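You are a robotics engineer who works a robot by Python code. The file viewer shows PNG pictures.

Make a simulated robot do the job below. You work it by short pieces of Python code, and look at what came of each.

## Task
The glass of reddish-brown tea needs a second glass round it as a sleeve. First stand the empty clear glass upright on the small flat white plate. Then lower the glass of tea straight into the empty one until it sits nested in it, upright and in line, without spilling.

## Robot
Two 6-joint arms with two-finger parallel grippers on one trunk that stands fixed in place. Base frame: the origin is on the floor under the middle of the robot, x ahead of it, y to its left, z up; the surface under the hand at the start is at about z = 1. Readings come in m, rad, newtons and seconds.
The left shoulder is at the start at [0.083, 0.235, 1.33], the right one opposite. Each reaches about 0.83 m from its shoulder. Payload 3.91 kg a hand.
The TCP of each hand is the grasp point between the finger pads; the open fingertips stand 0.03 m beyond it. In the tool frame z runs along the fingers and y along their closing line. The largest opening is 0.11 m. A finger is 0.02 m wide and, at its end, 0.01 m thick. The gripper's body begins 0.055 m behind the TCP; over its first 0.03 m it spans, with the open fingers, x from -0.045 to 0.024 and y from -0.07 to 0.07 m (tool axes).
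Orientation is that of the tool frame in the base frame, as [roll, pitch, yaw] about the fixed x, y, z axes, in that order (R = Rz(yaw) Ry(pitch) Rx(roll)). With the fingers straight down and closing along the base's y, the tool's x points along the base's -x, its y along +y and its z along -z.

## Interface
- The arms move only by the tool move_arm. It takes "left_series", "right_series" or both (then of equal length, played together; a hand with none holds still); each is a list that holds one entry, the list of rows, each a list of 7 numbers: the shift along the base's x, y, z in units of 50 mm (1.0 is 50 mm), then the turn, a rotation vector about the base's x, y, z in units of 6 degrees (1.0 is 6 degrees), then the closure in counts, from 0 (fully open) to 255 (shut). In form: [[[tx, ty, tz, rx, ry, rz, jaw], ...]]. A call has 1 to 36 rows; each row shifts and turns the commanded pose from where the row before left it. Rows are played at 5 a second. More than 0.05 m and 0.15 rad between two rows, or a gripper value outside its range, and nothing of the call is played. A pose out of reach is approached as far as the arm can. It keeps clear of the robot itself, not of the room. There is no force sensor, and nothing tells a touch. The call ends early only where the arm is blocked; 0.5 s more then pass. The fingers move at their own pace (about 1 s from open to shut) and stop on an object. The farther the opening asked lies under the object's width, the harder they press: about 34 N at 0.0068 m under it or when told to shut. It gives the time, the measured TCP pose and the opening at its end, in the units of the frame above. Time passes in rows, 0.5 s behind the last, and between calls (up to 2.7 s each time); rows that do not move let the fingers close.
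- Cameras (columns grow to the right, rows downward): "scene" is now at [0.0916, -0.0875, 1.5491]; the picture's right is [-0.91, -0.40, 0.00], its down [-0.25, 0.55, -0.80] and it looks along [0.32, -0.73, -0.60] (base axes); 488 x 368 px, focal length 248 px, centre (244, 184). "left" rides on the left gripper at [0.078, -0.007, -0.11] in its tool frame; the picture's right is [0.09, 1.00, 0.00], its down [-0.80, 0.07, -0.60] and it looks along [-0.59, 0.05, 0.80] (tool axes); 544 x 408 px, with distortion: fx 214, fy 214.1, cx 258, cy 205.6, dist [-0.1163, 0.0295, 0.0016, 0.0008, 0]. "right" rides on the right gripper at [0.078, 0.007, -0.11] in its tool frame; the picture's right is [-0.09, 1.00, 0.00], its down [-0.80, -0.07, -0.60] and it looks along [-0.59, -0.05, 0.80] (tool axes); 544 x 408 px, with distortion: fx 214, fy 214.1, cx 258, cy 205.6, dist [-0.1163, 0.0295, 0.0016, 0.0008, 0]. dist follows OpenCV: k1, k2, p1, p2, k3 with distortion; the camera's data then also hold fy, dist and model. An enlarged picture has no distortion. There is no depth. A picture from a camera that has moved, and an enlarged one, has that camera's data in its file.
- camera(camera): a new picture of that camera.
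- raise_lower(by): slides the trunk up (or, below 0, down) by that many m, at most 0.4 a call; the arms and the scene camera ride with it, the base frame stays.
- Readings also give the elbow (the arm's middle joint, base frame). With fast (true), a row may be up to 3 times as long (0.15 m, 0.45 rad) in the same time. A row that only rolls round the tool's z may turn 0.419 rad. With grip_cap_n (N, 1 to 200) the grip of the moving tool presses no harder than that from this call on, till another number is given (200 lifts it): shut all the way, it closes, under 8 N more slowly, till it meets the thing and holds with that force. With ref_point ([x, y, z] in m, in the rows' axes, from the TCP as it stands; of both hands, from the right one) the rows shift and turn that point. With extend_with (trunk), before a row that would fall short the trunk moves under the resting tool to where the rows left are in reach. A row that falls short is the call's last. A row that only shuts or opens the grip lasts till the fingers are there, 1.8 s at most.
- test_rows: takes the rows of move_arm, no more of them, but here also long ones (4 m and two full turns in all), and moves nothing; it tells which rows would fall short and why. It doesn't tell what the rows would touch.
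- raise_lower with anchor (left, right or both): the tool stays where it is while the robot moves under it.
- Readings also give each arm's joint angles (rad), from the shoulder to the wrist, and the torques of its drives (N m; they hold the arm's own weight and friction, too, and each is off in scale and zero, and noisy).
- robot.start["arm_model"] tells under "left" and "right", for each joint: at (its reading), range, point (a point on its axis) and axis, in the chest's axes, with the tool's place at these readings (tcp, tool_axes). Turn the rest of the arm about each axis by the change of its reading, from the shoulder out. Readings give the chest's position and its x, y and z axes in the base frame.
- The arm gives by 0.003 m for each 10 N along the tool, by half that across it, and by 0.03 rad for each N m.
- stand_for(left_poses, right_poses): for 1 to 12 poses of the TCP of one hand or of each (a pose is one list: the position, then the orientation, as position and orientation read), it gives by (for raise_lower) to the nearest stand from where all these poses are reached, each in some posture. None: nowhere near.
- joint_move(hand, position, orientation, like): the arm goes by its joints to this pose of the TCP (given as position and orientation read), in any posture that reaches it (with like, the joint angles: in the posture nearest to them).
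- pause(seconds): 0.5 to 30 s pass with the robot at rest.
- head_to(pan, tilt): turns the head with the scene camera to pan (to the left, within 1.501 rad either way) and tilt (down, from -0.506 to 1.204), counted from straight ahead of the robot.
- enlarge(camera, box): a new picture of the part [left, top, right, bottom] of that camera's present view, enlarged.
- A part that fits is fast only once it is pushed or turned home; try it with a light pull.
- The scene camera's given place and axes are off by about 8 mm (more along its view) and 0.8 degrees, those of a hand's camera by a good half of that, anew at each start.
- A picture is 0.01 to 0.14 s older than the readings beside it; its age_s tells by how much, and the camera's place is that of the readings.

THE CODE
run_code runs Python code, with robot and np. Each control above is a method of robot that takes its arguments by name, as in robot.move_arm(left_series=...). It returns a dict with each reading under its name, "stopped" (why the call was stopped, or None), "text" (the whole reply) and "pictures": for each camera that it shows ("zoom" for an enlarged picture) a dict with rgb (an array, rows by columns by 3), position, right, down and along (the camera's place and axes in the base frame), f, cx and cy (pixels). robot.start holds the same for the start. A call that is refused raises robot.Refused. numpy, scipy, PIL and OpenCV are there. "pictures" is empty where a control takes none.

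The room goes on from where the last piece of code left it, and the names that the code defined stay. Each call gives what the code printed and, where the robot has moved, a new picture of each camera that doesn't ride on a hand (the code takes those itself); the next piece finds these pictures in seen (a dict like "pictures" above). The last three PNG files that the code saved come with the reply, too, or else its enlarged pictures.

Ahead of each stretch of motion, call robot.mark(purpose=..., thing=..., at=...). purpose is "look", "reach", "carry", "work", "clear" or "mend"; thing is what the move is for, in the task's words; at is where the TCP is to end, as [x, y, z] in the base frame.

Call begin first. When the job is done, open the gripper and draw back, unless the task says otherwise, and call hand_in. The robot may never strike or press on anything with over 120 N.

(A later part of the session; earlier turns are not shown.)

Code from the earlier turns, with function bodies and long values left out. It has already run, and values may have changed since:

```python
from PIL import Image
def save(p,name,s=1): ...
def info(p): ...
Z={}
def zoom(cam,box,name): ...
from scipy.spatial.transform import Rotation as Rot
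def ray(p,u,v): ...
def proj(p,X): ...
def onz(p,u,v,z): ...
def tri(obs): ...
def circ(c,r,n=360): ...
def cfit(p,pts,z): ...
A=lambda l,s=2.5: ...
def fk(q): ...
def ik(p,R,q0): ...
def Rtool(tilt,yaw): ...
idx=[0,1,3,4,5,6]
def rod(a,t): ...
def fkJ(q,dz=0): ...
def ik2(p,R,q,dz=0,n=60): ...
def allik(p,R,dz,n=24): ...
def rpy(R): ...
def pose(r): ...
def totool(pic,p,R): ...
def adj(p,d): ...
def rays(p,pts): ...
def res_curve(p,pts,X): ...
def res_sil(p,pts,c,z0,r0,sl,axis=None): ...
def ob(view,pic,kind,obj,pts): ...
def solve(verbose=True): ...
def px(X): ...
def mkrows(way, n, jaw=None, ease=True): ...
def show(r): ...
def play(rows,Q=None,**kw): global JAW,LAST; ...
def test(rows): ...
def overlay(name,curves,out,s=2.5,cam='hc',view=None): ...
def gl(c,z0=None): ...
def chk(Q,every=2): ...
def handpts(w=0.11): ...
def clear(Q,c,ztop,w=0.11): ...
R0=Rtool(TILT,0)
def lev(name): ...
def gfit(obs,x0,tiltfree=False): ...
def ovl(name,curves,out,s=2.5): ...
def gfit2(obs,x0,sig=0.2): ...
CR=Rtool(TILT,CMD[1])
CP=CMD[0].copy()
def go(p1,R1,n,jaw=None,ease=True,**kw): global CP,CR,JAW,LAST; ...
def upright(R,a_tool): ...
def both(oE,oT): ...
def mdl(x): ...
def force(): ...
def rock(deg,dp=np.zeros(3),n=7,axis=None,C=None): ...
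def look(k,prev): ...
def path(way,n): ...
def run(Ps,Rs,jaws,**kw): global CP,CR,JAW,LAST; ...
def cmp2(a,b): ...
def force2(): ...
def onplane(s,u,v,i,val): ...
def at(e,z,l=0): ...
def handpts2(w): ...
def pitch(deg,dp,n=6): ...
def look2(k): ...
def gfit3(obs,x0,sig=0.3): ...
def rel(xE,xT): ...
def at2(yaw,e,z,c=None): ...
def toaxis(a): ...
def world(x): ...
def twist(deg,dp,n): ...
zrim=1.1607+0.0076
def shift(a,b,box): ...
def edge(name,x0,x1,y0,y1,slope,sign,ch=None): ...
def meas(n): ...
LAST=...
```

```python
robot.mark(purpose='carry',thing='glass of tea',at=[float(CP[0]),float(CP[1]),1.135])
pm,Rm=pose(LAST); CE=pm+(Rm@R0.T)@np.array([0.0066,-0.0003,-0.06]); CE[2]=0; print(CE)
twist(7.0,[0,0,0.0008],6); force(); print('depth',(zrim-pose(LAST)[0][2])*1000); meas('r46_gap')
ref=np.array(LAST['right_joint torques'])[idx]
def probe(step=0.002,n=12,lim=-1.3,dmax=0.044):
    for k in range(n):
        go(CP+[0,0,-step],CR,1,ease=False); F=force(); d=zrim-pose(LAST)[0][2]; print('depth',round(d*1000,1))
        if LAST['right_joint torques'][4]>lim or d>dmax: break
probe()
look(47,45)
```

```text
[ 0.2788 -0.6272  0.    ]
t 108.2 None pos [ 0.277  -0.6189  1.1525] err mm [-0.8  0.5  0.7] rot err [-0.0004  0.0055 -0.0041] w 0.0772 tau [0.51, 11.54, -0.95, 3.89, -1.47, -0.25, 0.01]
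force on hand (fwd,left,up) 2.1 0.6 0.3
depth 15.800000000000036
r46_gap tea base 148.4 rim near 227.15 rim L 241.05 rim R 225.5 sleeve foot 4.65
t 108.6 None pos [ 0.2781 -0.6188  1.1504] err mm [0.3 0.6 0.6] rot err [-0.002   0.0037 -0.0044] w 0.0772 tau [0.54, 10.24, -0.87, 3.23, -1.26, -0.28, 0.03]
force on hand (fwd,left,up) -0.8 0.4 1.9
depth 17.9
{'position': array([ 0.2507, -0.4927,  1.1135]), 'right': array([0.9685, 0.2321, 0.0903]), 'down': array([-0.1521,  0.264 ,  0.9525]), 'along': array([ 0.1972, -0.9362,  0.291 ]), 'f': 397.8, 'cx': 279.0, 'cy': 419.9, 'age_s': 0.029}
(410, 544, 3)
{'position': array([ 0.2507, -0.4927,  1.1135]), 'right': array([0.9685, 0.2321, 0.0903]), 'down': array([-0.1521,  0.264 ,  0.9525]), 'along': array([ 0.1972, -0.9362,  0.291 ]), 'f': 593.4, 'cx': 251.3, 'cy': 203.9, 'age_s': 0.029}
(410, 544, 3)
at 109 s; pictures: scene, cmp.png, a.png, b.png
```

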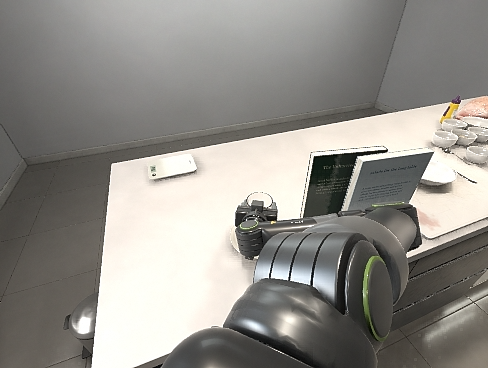

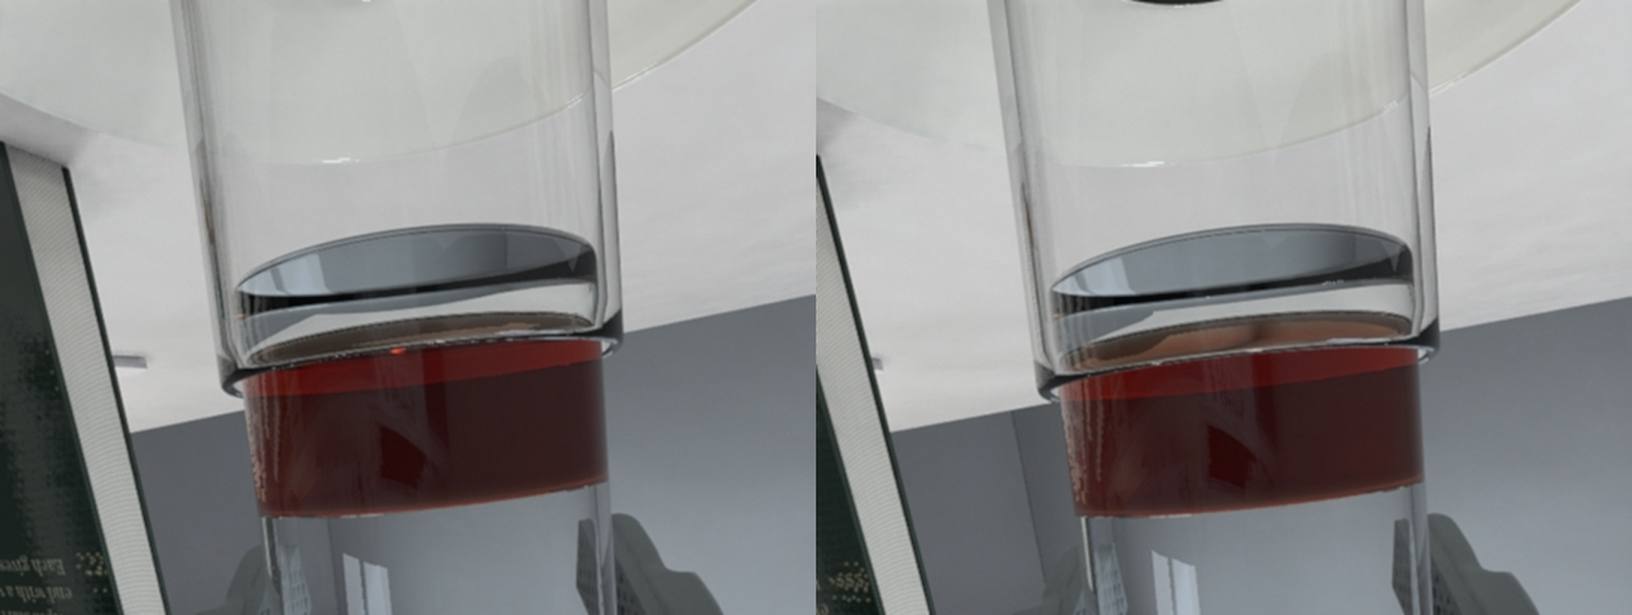

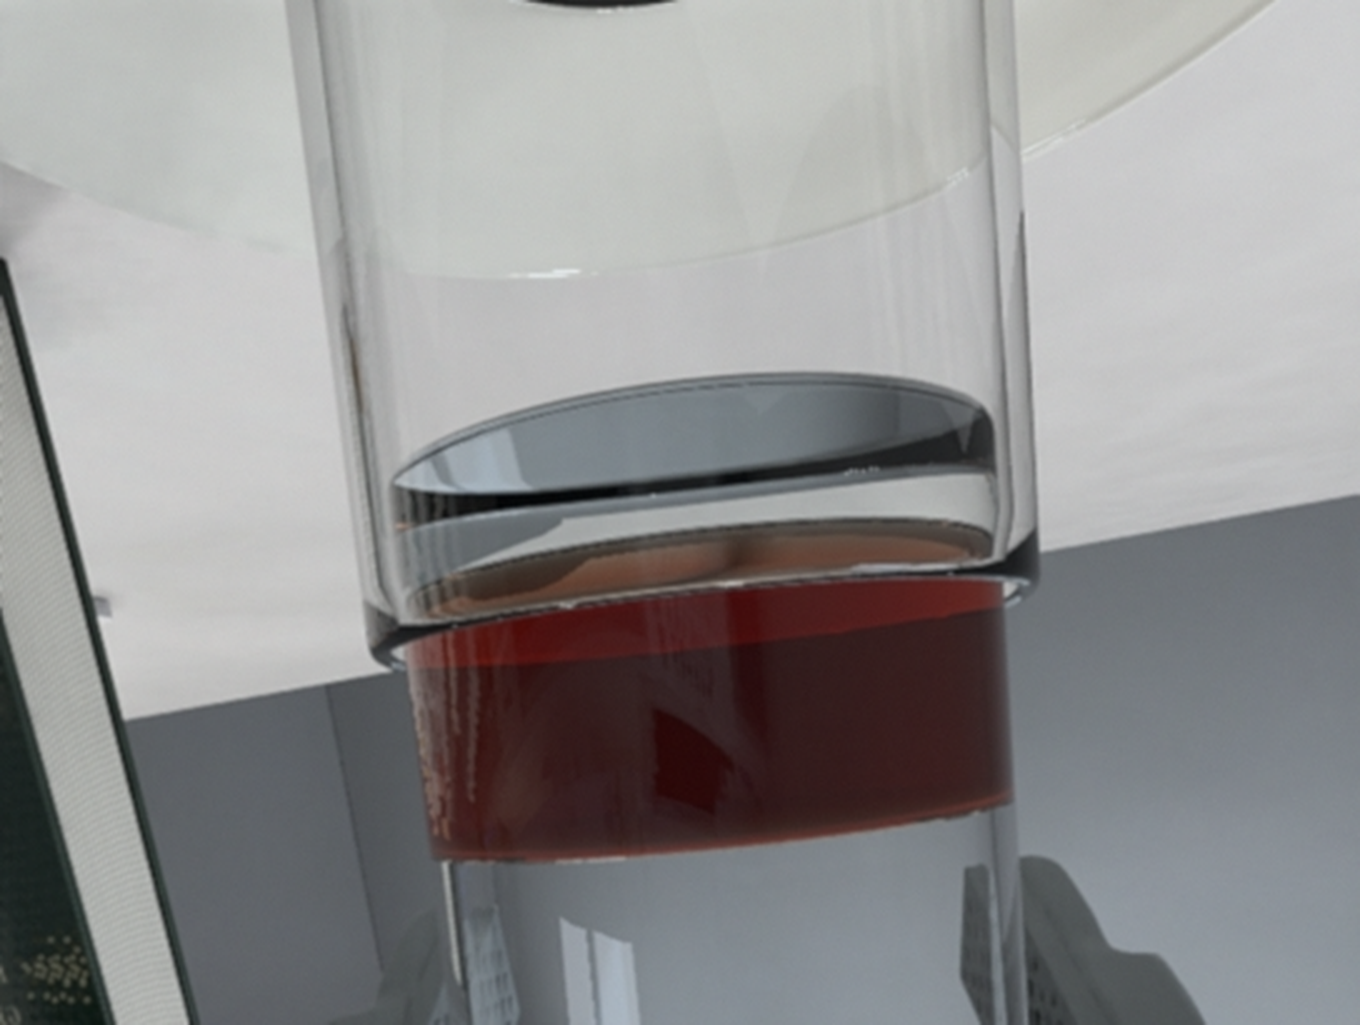

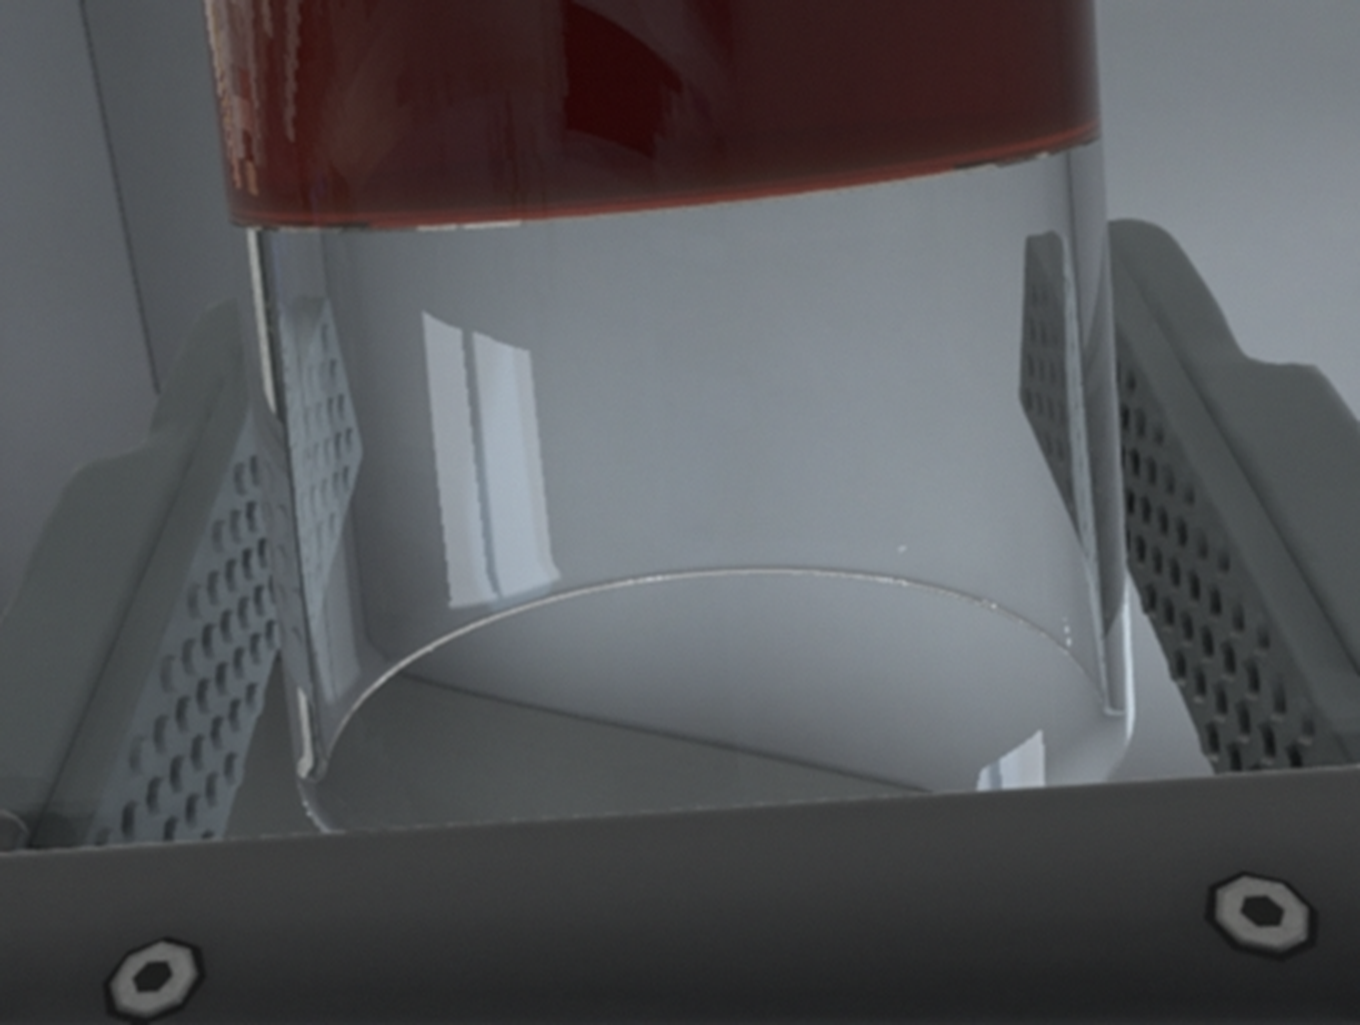

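```python
meas('r47_gap')
probe(0.0015,12,lim=-1.05); meas('r48_gap')
```

```text
r47_gap tea base 148.4 rim near 234.2 rim L 247.45 rim R 230.95 sleeve foot 2.5
t 109.0 None pos [ 0.278  -0.6186  1.1502] err mm [0.2 0.8 1.9] rot err [-0.0028  0.0028 -0.0025] w 0.0772 tau [-0.36, 9.08, -0.89, 2.69, -0.32, -0.14, -0.01]
force on hand (fwd,left,up) -0.4 0.6 6.6
depth 18.1
r48_gap tea base 148.45 rim near 234.9 rim L 248.35 rim R 231.75 sleeve foot 2.5
at 109 s; pictures: scene, 263_zoom.png, 265_zoom.png
```

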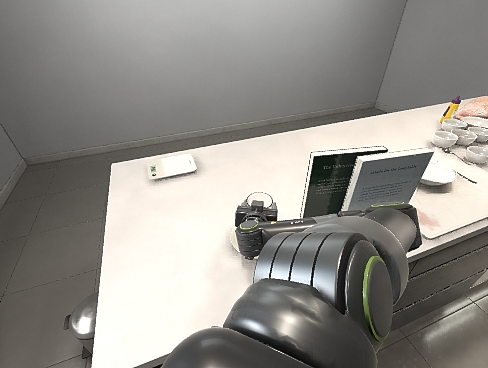

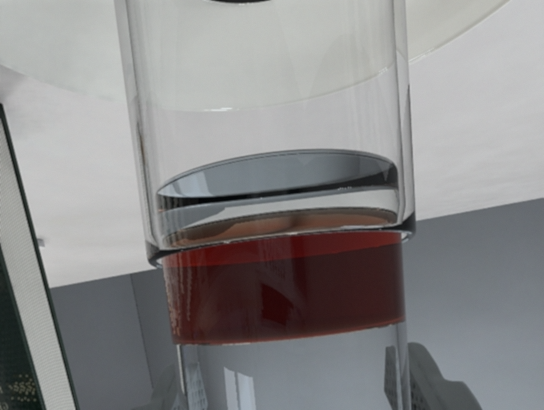

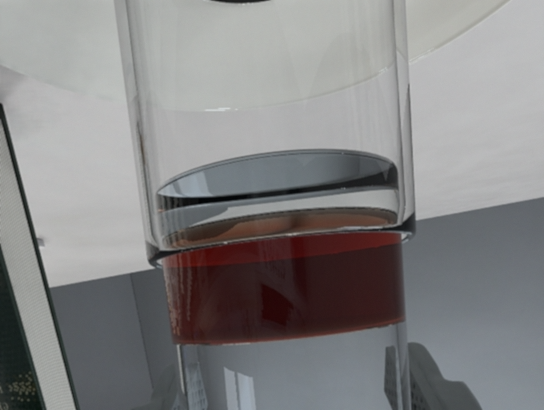

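```python
robot.mark(purpose='work',thing='glass of tea',at=[float(v) for v in CP])
twist(-3.0,[0,0,0],3); force(); print('depth',(zrim-pose(LAST)[0][2])*1000); meas('r49_gap')
```

```text
t 109.9 None pos [ 0.2773 -0.6177  1.151 ] err mm [-0.9  1.6  2.7] rot err [-0.0046  0.0025  0.0089] w 0.0772 tau [0.3, 9.01, -0.82, 3.23, -0.54, 0.07, 0.02]
force on hand (fwd,left,up) 0.7 -0.8 5.6
depth 17.300000000000093
r49_gap tea base 148.4 rim near 237.55 rim L 250.95 rim R 233.95 sleeve foot 2.95
at 110 s; pictures: scene, 268_zoom.png
```

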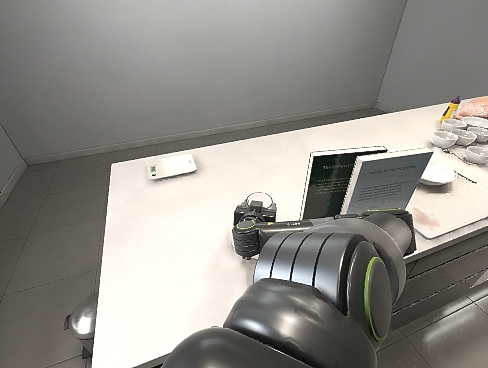

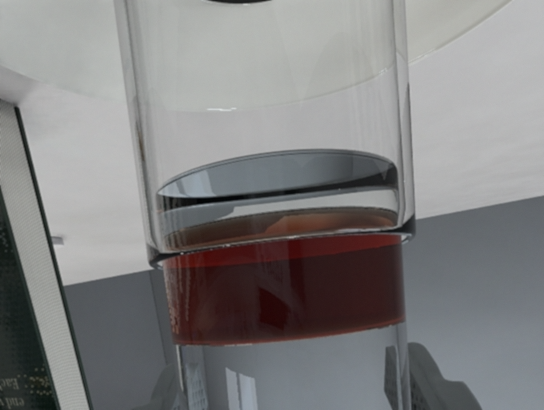

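```python
robot.mark(purpose='mend',thing='glass of tea',at=[float(CP[0]),float(CP[1]),1.1525])
Q_=Rot.from_euler('z',6,degrees=True).as_matrix()
pA=np.array([CP[0],CP[1],1.1526]); pB=CE+Q_@(pA-CE)
Ps=[CP+(pA-CP)*s for s in (0,0.5,1.0)]; Rs=[CR]*3
for s in (0.15,0.5,0.85,1.0): Ps.append(pA+(pB-pA)*s); Rs.append(Rot.from_euler('z',6*s,degrees=True).as_matrix()@CR)
run(np.array(Ps),np.array(Rs),[255]*6); meas('r50_gap')
for k in range(6):
    LAST=robot.pause(seconds=4 if k==0 else 2); print(LAST['time_s'],LAST['right_position'],LAST['right_joint torques']); meas('r51_gap')
    if LAST['right_joint torques'][4]>-1.8: break
look(51,49)
```

```text
t 111.2 None pos [ 0.2775 -0.6199  1.1511] err mm [ 0.2 -0.5 -1.5] rot err [ 0.0022  0.0028 -0.0031] w 0.0772 tau [1.52, 11.76, -0.95, 3.89, -2.09, -0.69, -0.04]
r50_gap tea base 148.35 rim near 237.55 rim L 250.85 rim R 233.9 sleeve foot 3.0
115.2 [0.2775, -0.6198, 1.1511] [0.92, 12.01, -0.89, 3.73, -2.08, -0.59, 0.02]
r51_gap tea base 148.35 rim near 237.3 rim L 250.6 rim R 233.8 sleeve foot 2.9
117.2 [0.2769, -0.6204, 1.152] [0.35, 11.23, -0.94, 3.24, -1.65, -0.37, -0.02]
r51_gap tea base 148.35 rim near 222.85 rim L 245.55 rim R 226.95 sleeve foot 9.3
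{'position': array([ 0.2437, -0.495 ,  1.1157]), 'right': array([0.9549, 0.2827, 0.091 ]), 'down': array([-0.1662,  0.2548,  0.9526]), 'along': array([ 0.2461, -0.9248,  0.2903]), 'f': 397.8, 'cx': 279.0, 'cy': 419.9, 'age_s': 0.026}
(410, 544, 3)
{'position': array([ 0.2437, -0.495 ,  1.1157]), 'right': array([0.9549, 0.2827, 0.091 ]), 'down': array([-0.1662,  0.2548,  0.9526]), 'along': array([ 0.2461, -0.9248,  0.2903]), 'f': 593.4, 'cx': 251.3, 'cy': 203.9, 'age_s': 0.026}
(410, 544, 3)
at 117 s; pictures: scene, cmp.png, a.png, b.png
```

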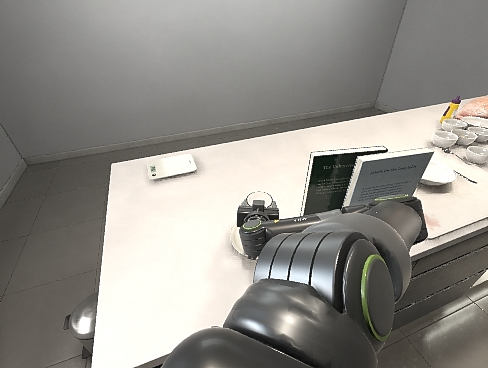

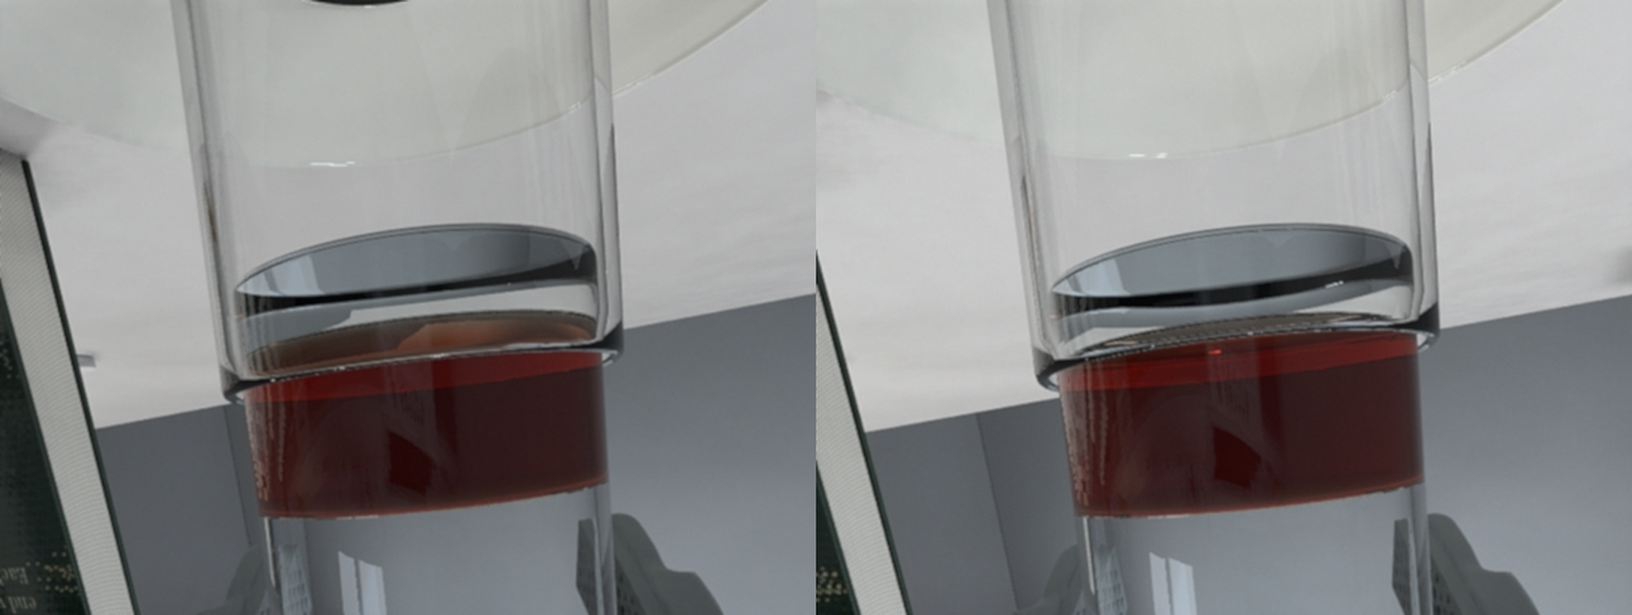

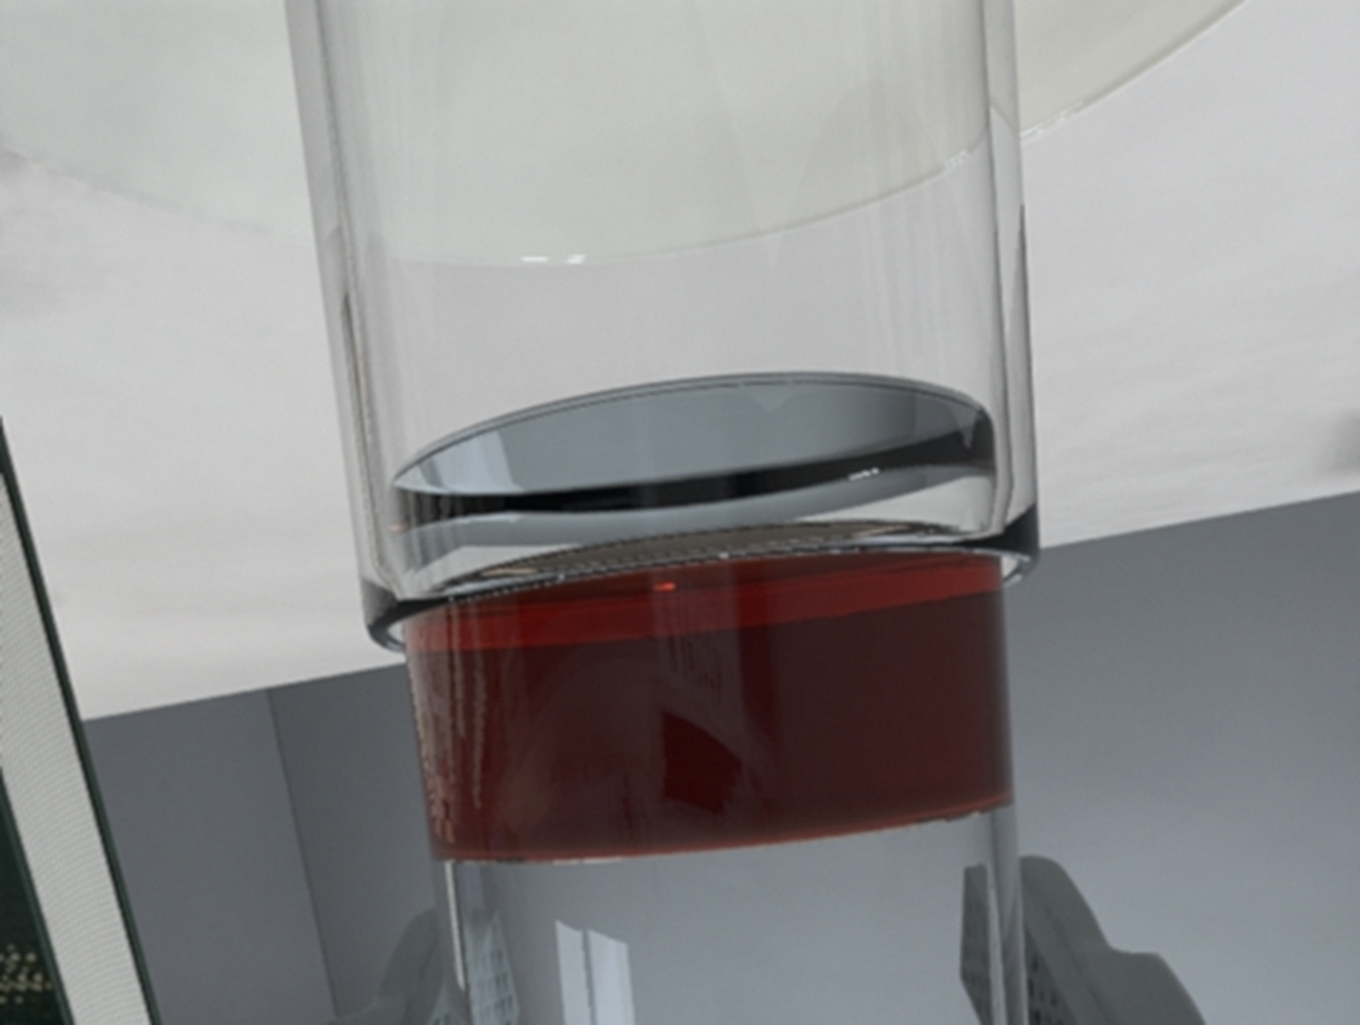

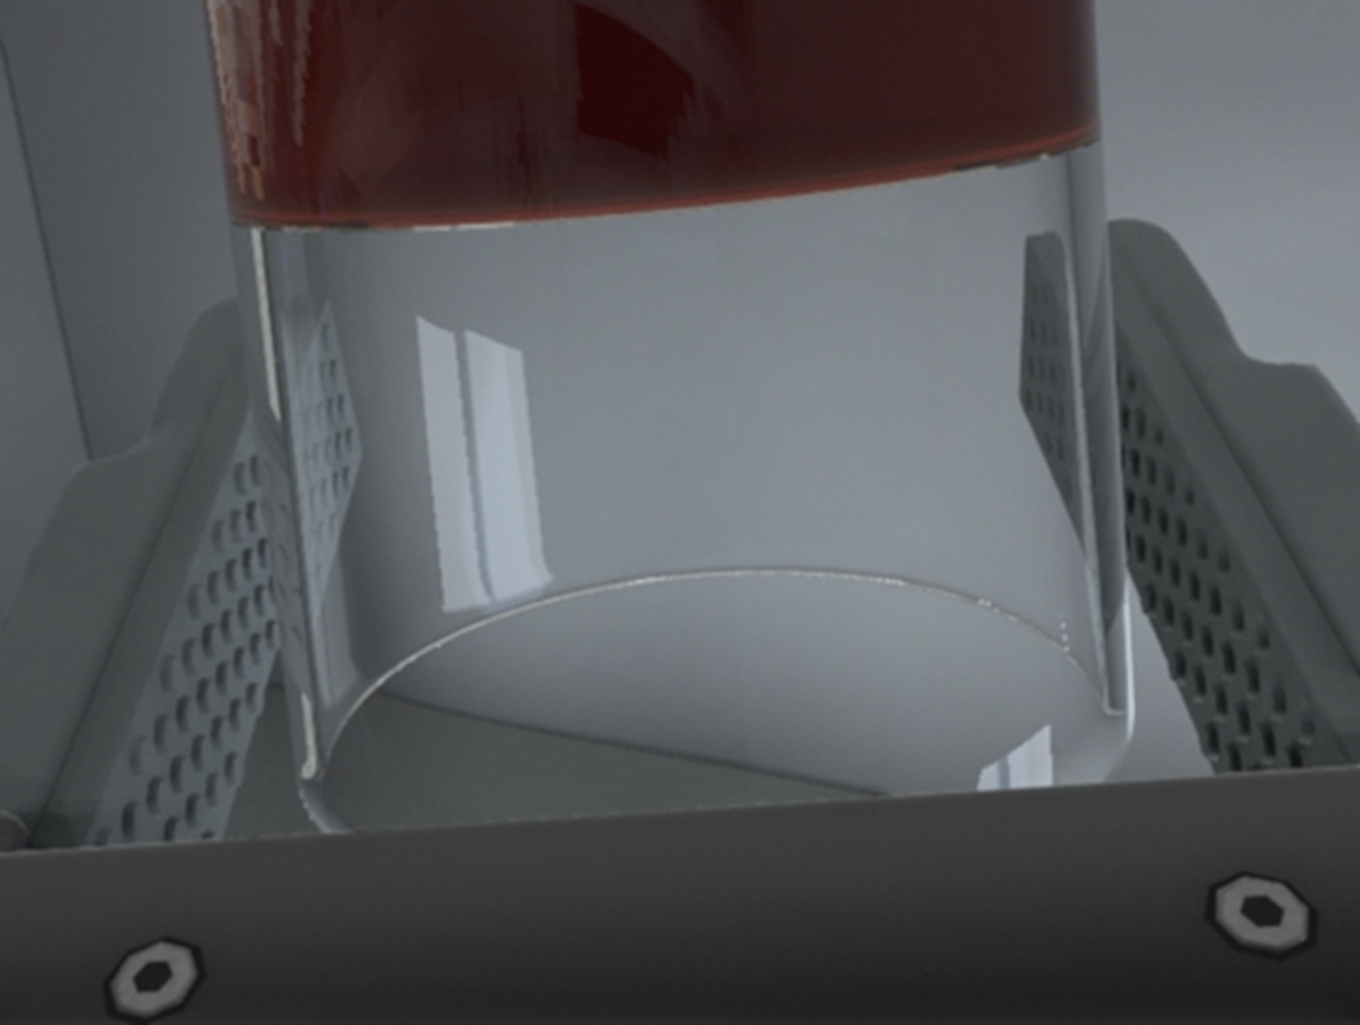

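```python
pm,Rm=pose(LAST); CE=pm+(Rm@R0.T)@np.array([0.0066,-0.0003,-0.06]); CE[2]=0; print(CE)
robot.mark(purpose='carry',thing='glass of tea',at=[float(CP[0]),float(CP[1]),1.135])
tw=-9.5; Q_=Rot.from_euler('z',tw,degrees=True).as_matrix()
p0=CP.copy(); p1=CE+Q_@(CP+[-0.0001,-0.0005,0]-CE)
zs=[0,0.002,0.005,0.007,0.0075,0.0075,0.0075,0.0075,0.007,0.0055,0.0035,0.002]
ss=[0,0,0.03,0.13,0.3,0.5,0.7,0.87,0.97,1,1,1]
Ps=np.array([p0+(p1-p0)*s+[0,0,z] for s,z in zip(ss,zs)]); Rs=np.array([Rot.from_euler('z',tw*s,degrees=True).as_matrix()@CR for s in ss])
run(Ps,Rs,[255]*11); print('depth',(zrim-pose(LAST)[0][2])*1000)
ref=np.array(LAST['right_joint torques'])[idx]
if LAST['right_joint torques'][4]<-1.3: probe(0.002,16,lim=-1.15)
look(52,51)
```

```text
[ 0.2793 -0.6271  0.    ]
t 120.2 None pos [ 0.277  -0.619   1.1558] err mm [-1.5  0.7  1.2] rot err [ 0.0001 -0.0013  0.0022] w 0.0772 tau [0.48, 11.18, -0.87, 3.21, -1.57, -0.5, 0.04]
depth 12.500000000000178
t 120.9 None pos [ 0.2774 -0.6198  1.1538] err mm [-1.1 -0.1  1.2] rot err [ 0.0012 -0.0018 -0.0009] w 0.0772 tau [0.39, 11.85, -0.92, 3.52, -1.72, -0.54, 0.01]
force on hand (fwd,left,up) 0.3 0.1 -1.2
depth 14.5
t 121.4 None pos [ 0.2766 -0.6203  1.1516] err mm [-1.9 -0.6  1. ] rot err [ 0.0002 -0.0019 -0.0009] w 0.0772 tau [1.14, 11.15, -0.94, 3.23, -1.49, -0.5, -0.03]
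force on hand (fwd,left,up) 0.2 -0.2 0.0
depth 16.7
t 122.0 None pos [ 0.2773 -0.6199  1.1498] err mm [-1.2 -0.2  1.2] rot err [-0.0017 -0.0032  0.0029] w 0.0772 tau [0.47, 9.87, -0.85, 2.7, -0.93, -0.37, -0.05]
force on hand (fwd,left,up) 0.2 -0.3 3.5
depth 18.5
{'position': array([ 0.2645, -0.4907,  1.111 ]), 'right': array([0.9873, 0.1261, 0.0968]), 'down': array([-0.1289,  0.2789,  0.9516]), 'along': array([ 0.093 , -0.9521,  0.2916]), 'f': 397.8, 'cx': 279.0, 'cy': 419.9, 'age_s': 0.044}
(410, 544, 3)
{'position': array([ 0.2645, -0.4907,  1.111 ]), 'right': array([0.9873, 0.1261, 0.0968]), 'down': array([-0.1289,  0.2789,  0.9516]), 'along': array([ 0.093 , -0.9521,  0.2916]), 'f': 593.4, 'cx': 251.3, 'cy': 203.9, 'age_s': 0.044}
(410, 544, 3)
at 122 s; pictures: scene, cmp.png, a.png, b.png
```

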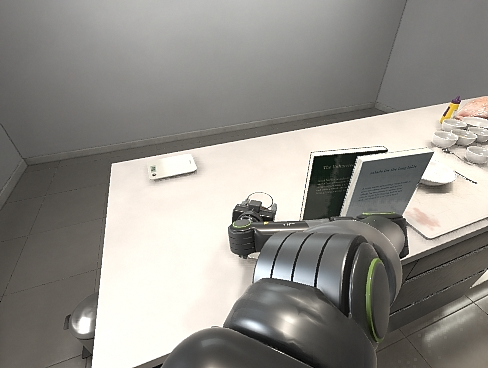

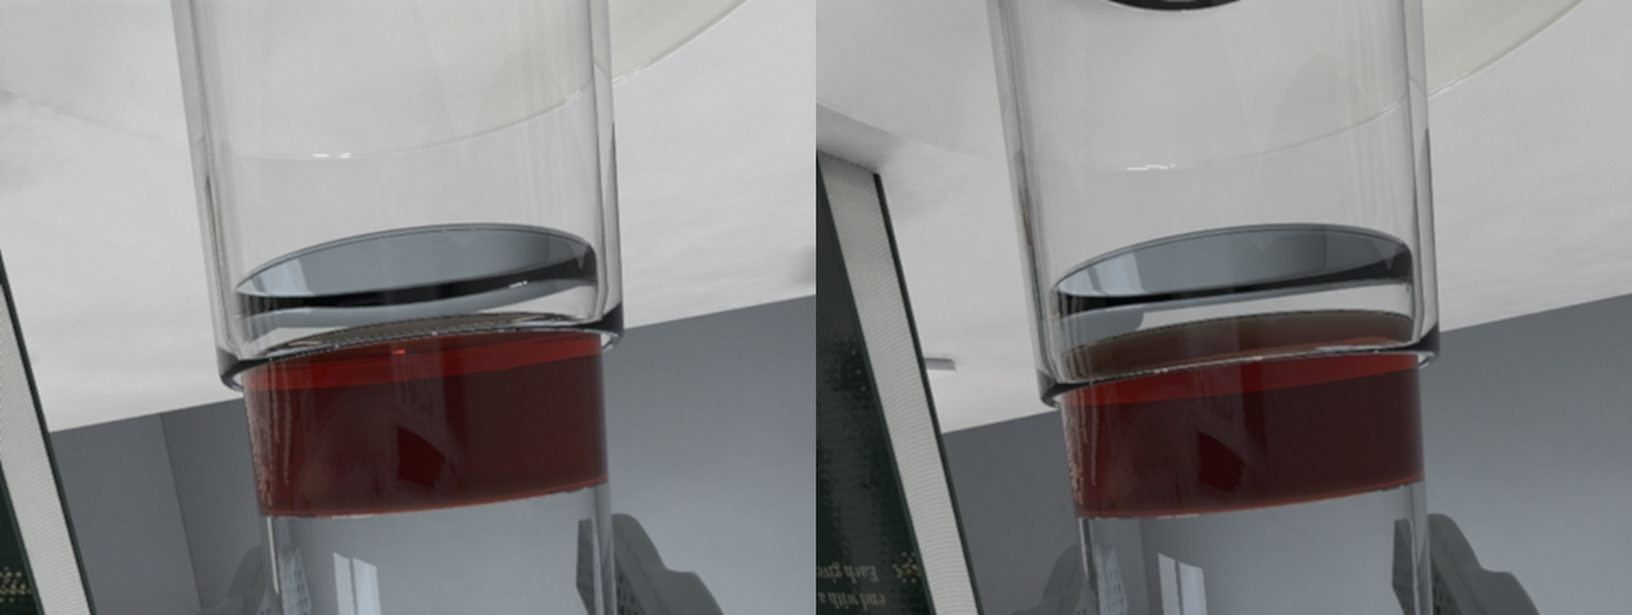

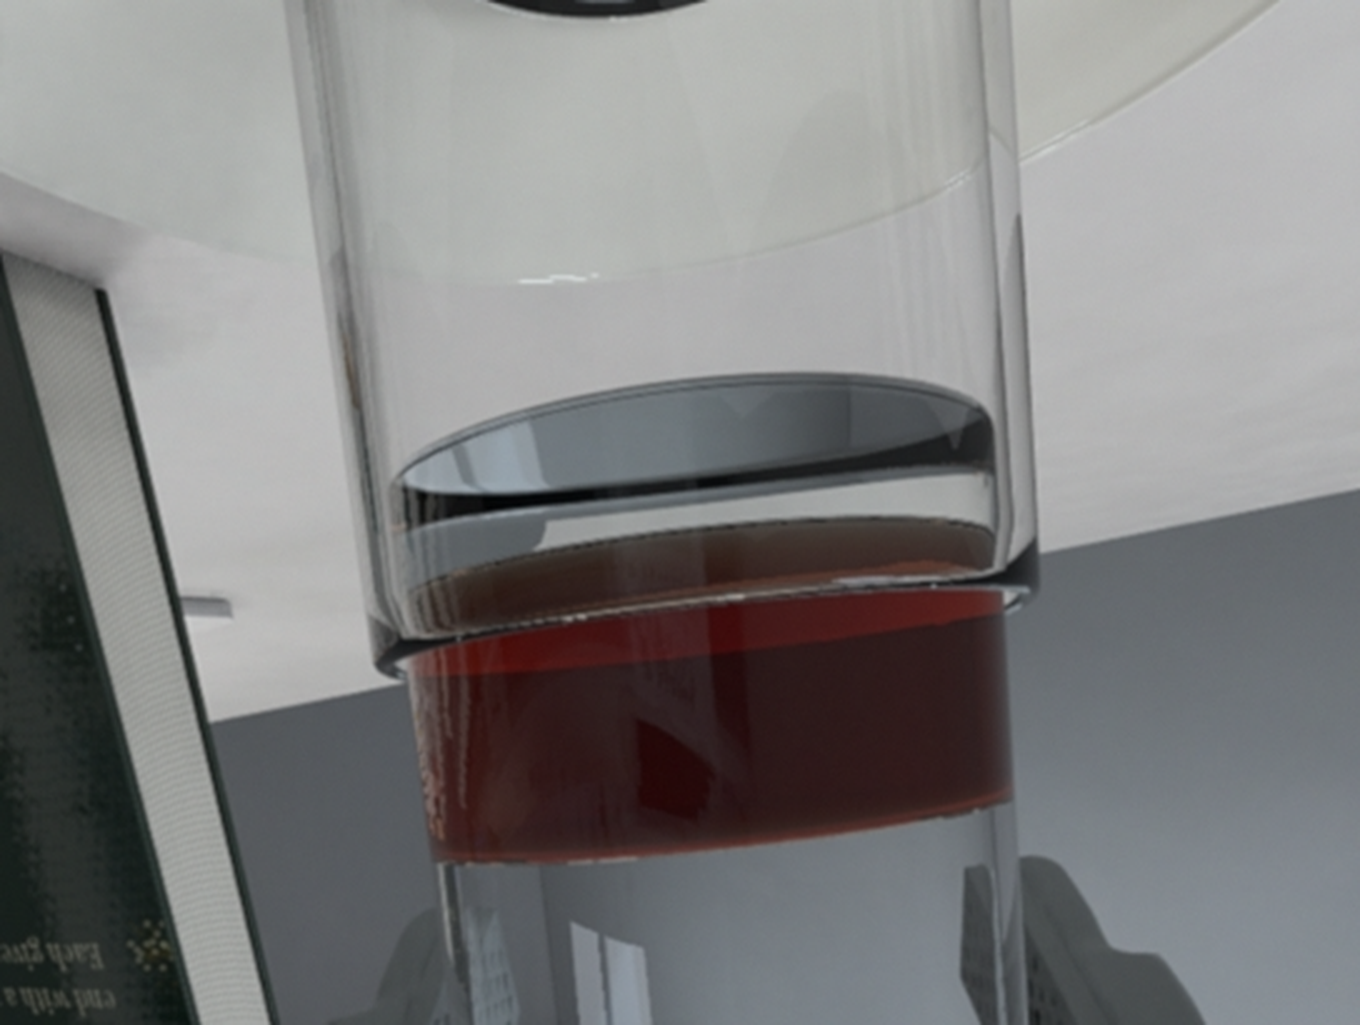

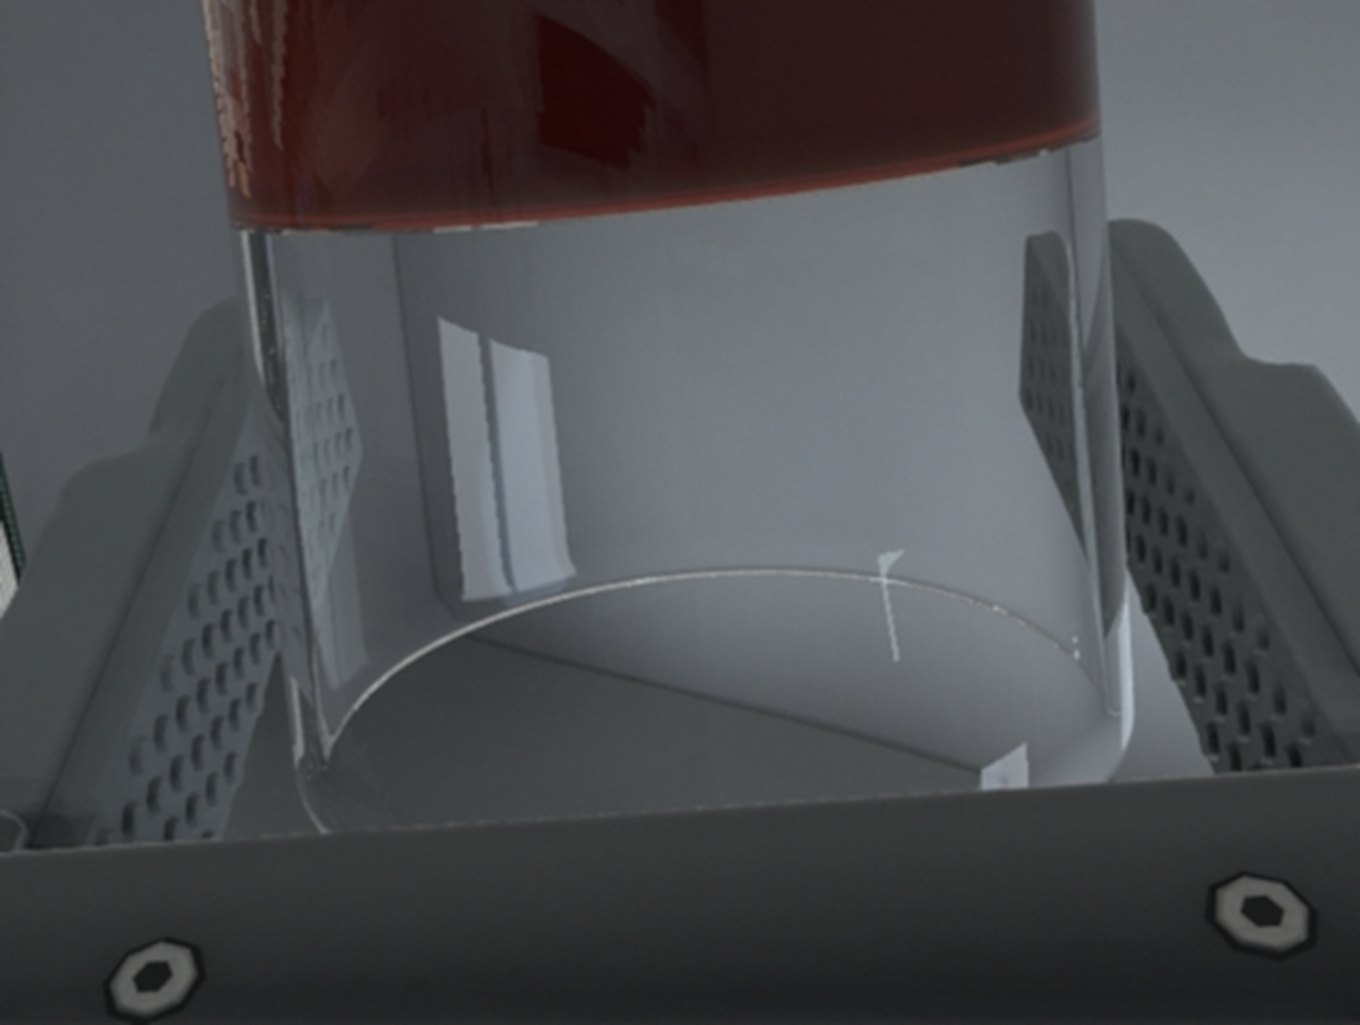

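```python
meas('r52_gap')
for n in ('r37_gap','r38_gap','r39_gap','r44_gap','r47_gap','r48_gap'):
    print(n,'tea base',round(edge(n,300,330,145,153,0.0,-1),2),'rim near',round(edge(n,290,330,222,250,-0.1,1,'r'),2),'rim L',round(edge(n,190,215,238,266,-0.17,1,'r'),2),'rim R',round(edge(n,365,390,222,248,0,1,'r'),2),'sleeve foot',round(edge(n,232,250,1,16,0,1),2))
print(np.degrees(Rot.from_matrix(pose(LAST)[1]@Rtool(70,-81).T).as_rotvec()))
```

```text
r52_gap tea base 148.55 rim near 239.4 rim L 253.25 rim R 235.5 sleeve foot 6.3
r37_gap tea base 148.8 rim near 240.65 rim L 253.9 rim R 236.9 sleeve foot 5.5
r38_gap tea base 148.6 rim near 240.15 rim L 253.3 rim R 236.9 sleeve foot 7.9
r39_gap tea base 148.65 rim near 241.35 rim L 254.55 rim R 237.75 sleeve foot 6.95
r44_gap tea base 148.55 rim near 241.1 rim L 254.2 rim R 237.7 sleeve foot 8.4
r47_gap tea base 148.4 rim near 234.2 rim L 247.45 rim R 230.95 sleeve foot 2.5
r48_gap tea base 148.45 rim near 234.9 rim L 248.35 rim R 231.75 sleeve foot 2.5
[-0.5903 -0.8528  0.0809]
at 122 s; pictures: 286_zoom.png
```

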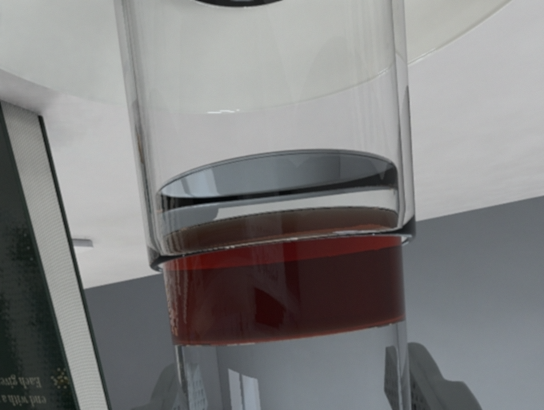

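```python
robot.mark(purpose='mend',thing='glass of tea',at=[float(CP[0]),float(CP[1]),float(CP[2]+0.004)])
go(CP+[0,0,0.004],CR,3); meas('r53_gap')
for k in range(6):
    if LAST['right_joint torques'][4]>-1.8: break
    LAST=robot.pause(seconds=1.5); print(LAST['time_s'],LAST['right_position'],LAST['right_joint torques']); meas('r53_gap')
if LAST['right_joint torques'][4]>-1.8:
    robot.mark(purpose='carry',thing='glass of tea',at=[float(CP[0]),float(CP[1]),1.146])
    pm,Rm=pose(LAST); CE=pm+(Rm@R0.T)@np.array([0.0066,-0.0003,-0.06]); CE[2]=0; print(CE)
    tw=3.6; Q_=Rot.from_euler('z',tw,degrees=True).as_matrix()
    p0=CP.copy(); p1=CE+Q_@(CP-CE)
    zs=[0,0.003,0.006,0.007,0.007,0.0065,0.004,0.0015,0.0]
    ss=[0,0,0.1,0.4,0.75,0.97,1,1,1]
    Ps=np.array([p0+(p1-p0)*s+[0,0,z] for s,z in zip(ss,zs)]); Rs=np.array([Rot.from_euler('z',tw*s,degrees=True).as_matrix()@CR for s in ss])
    run(Ps,Rs,[255]*8); print('depth',(zrim-pose(LAST)[0][2])*1000)
    ref=np.array(LAST['right_joint torques'])[idx]
    if LAST['right_joint torques'][4]<-1.3: probe(0.002,16,lim=-1.15)
    meas('r54_gap')
    look(54,52)
```

```text
t 123.0 None pos [ 0.2778 -0.6214  1.1527] err mm [-0.7 -1.7  0.1] rot err [ 0.0019  0.0006 -0.0005] w 0.0772 tau [2.5, 12.16, -0.97, 3.73, -2.16, -0.36, 0.01]
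r53_gap tea base 148.55 rim near 239.6 rim L 253.35 rim R 235.55 sleeve foot 6.95
124.5 [0.2778, -0.6215, 1.1531] [0.88, 12.12, -0.91, 3.73, -1.57, -0.33, 0.06]
r53_gap tea base 148.6 rim near 231.75 rim L 245.7 rim R 226.95 sleeve foot 13.5
[ 0.2792 -0.6285  0.    ]
t 126.5 None pos [ 0.2765 -0.62    1.1563] err mm [-1.4 -0.2  3.7] rot err [-0.0039  0.0091  0.0002] w 0.0772 tau [0.09, 8.63, -0.88, 2.75, 0.08, -0.01, 0.26]
depth 12.00000000000001
r54_gap tea base 148.65 rim near 231.65 rim L 245.95 rim R 227.15 sleeve foot 7.55
{'position': array([ 0.2547, -0.4926,  1.1168]), 'right': array([0.9786, 0.1872, 0.0847]), 'down': array([-0.1351,  0.2753,  0.9518]), 'along': array([ 0.1549, -0.9429,  0.2947]), 'f': 397.8, 'cx': 279.0, 'cy': 419.9, 'age_s': 0.021}
(410, 544, 3)
{'position': array([ 0.2547, -0.4926,  1.1168]), 'right': array([0.9786, 0.1872, 0.0847]), 'down': array([-0.1351,  0.2753,  0.9518]), 'along': array([ 0.1549, -0.9429,  0.2947]), 'f': 593.4, 'cx': 251.3, 'cy': 203.9, 'age_s': 0.021}
(410, 544, 3)
at 126 s; pictures: scene, cmp.png, a.png, b.png
```

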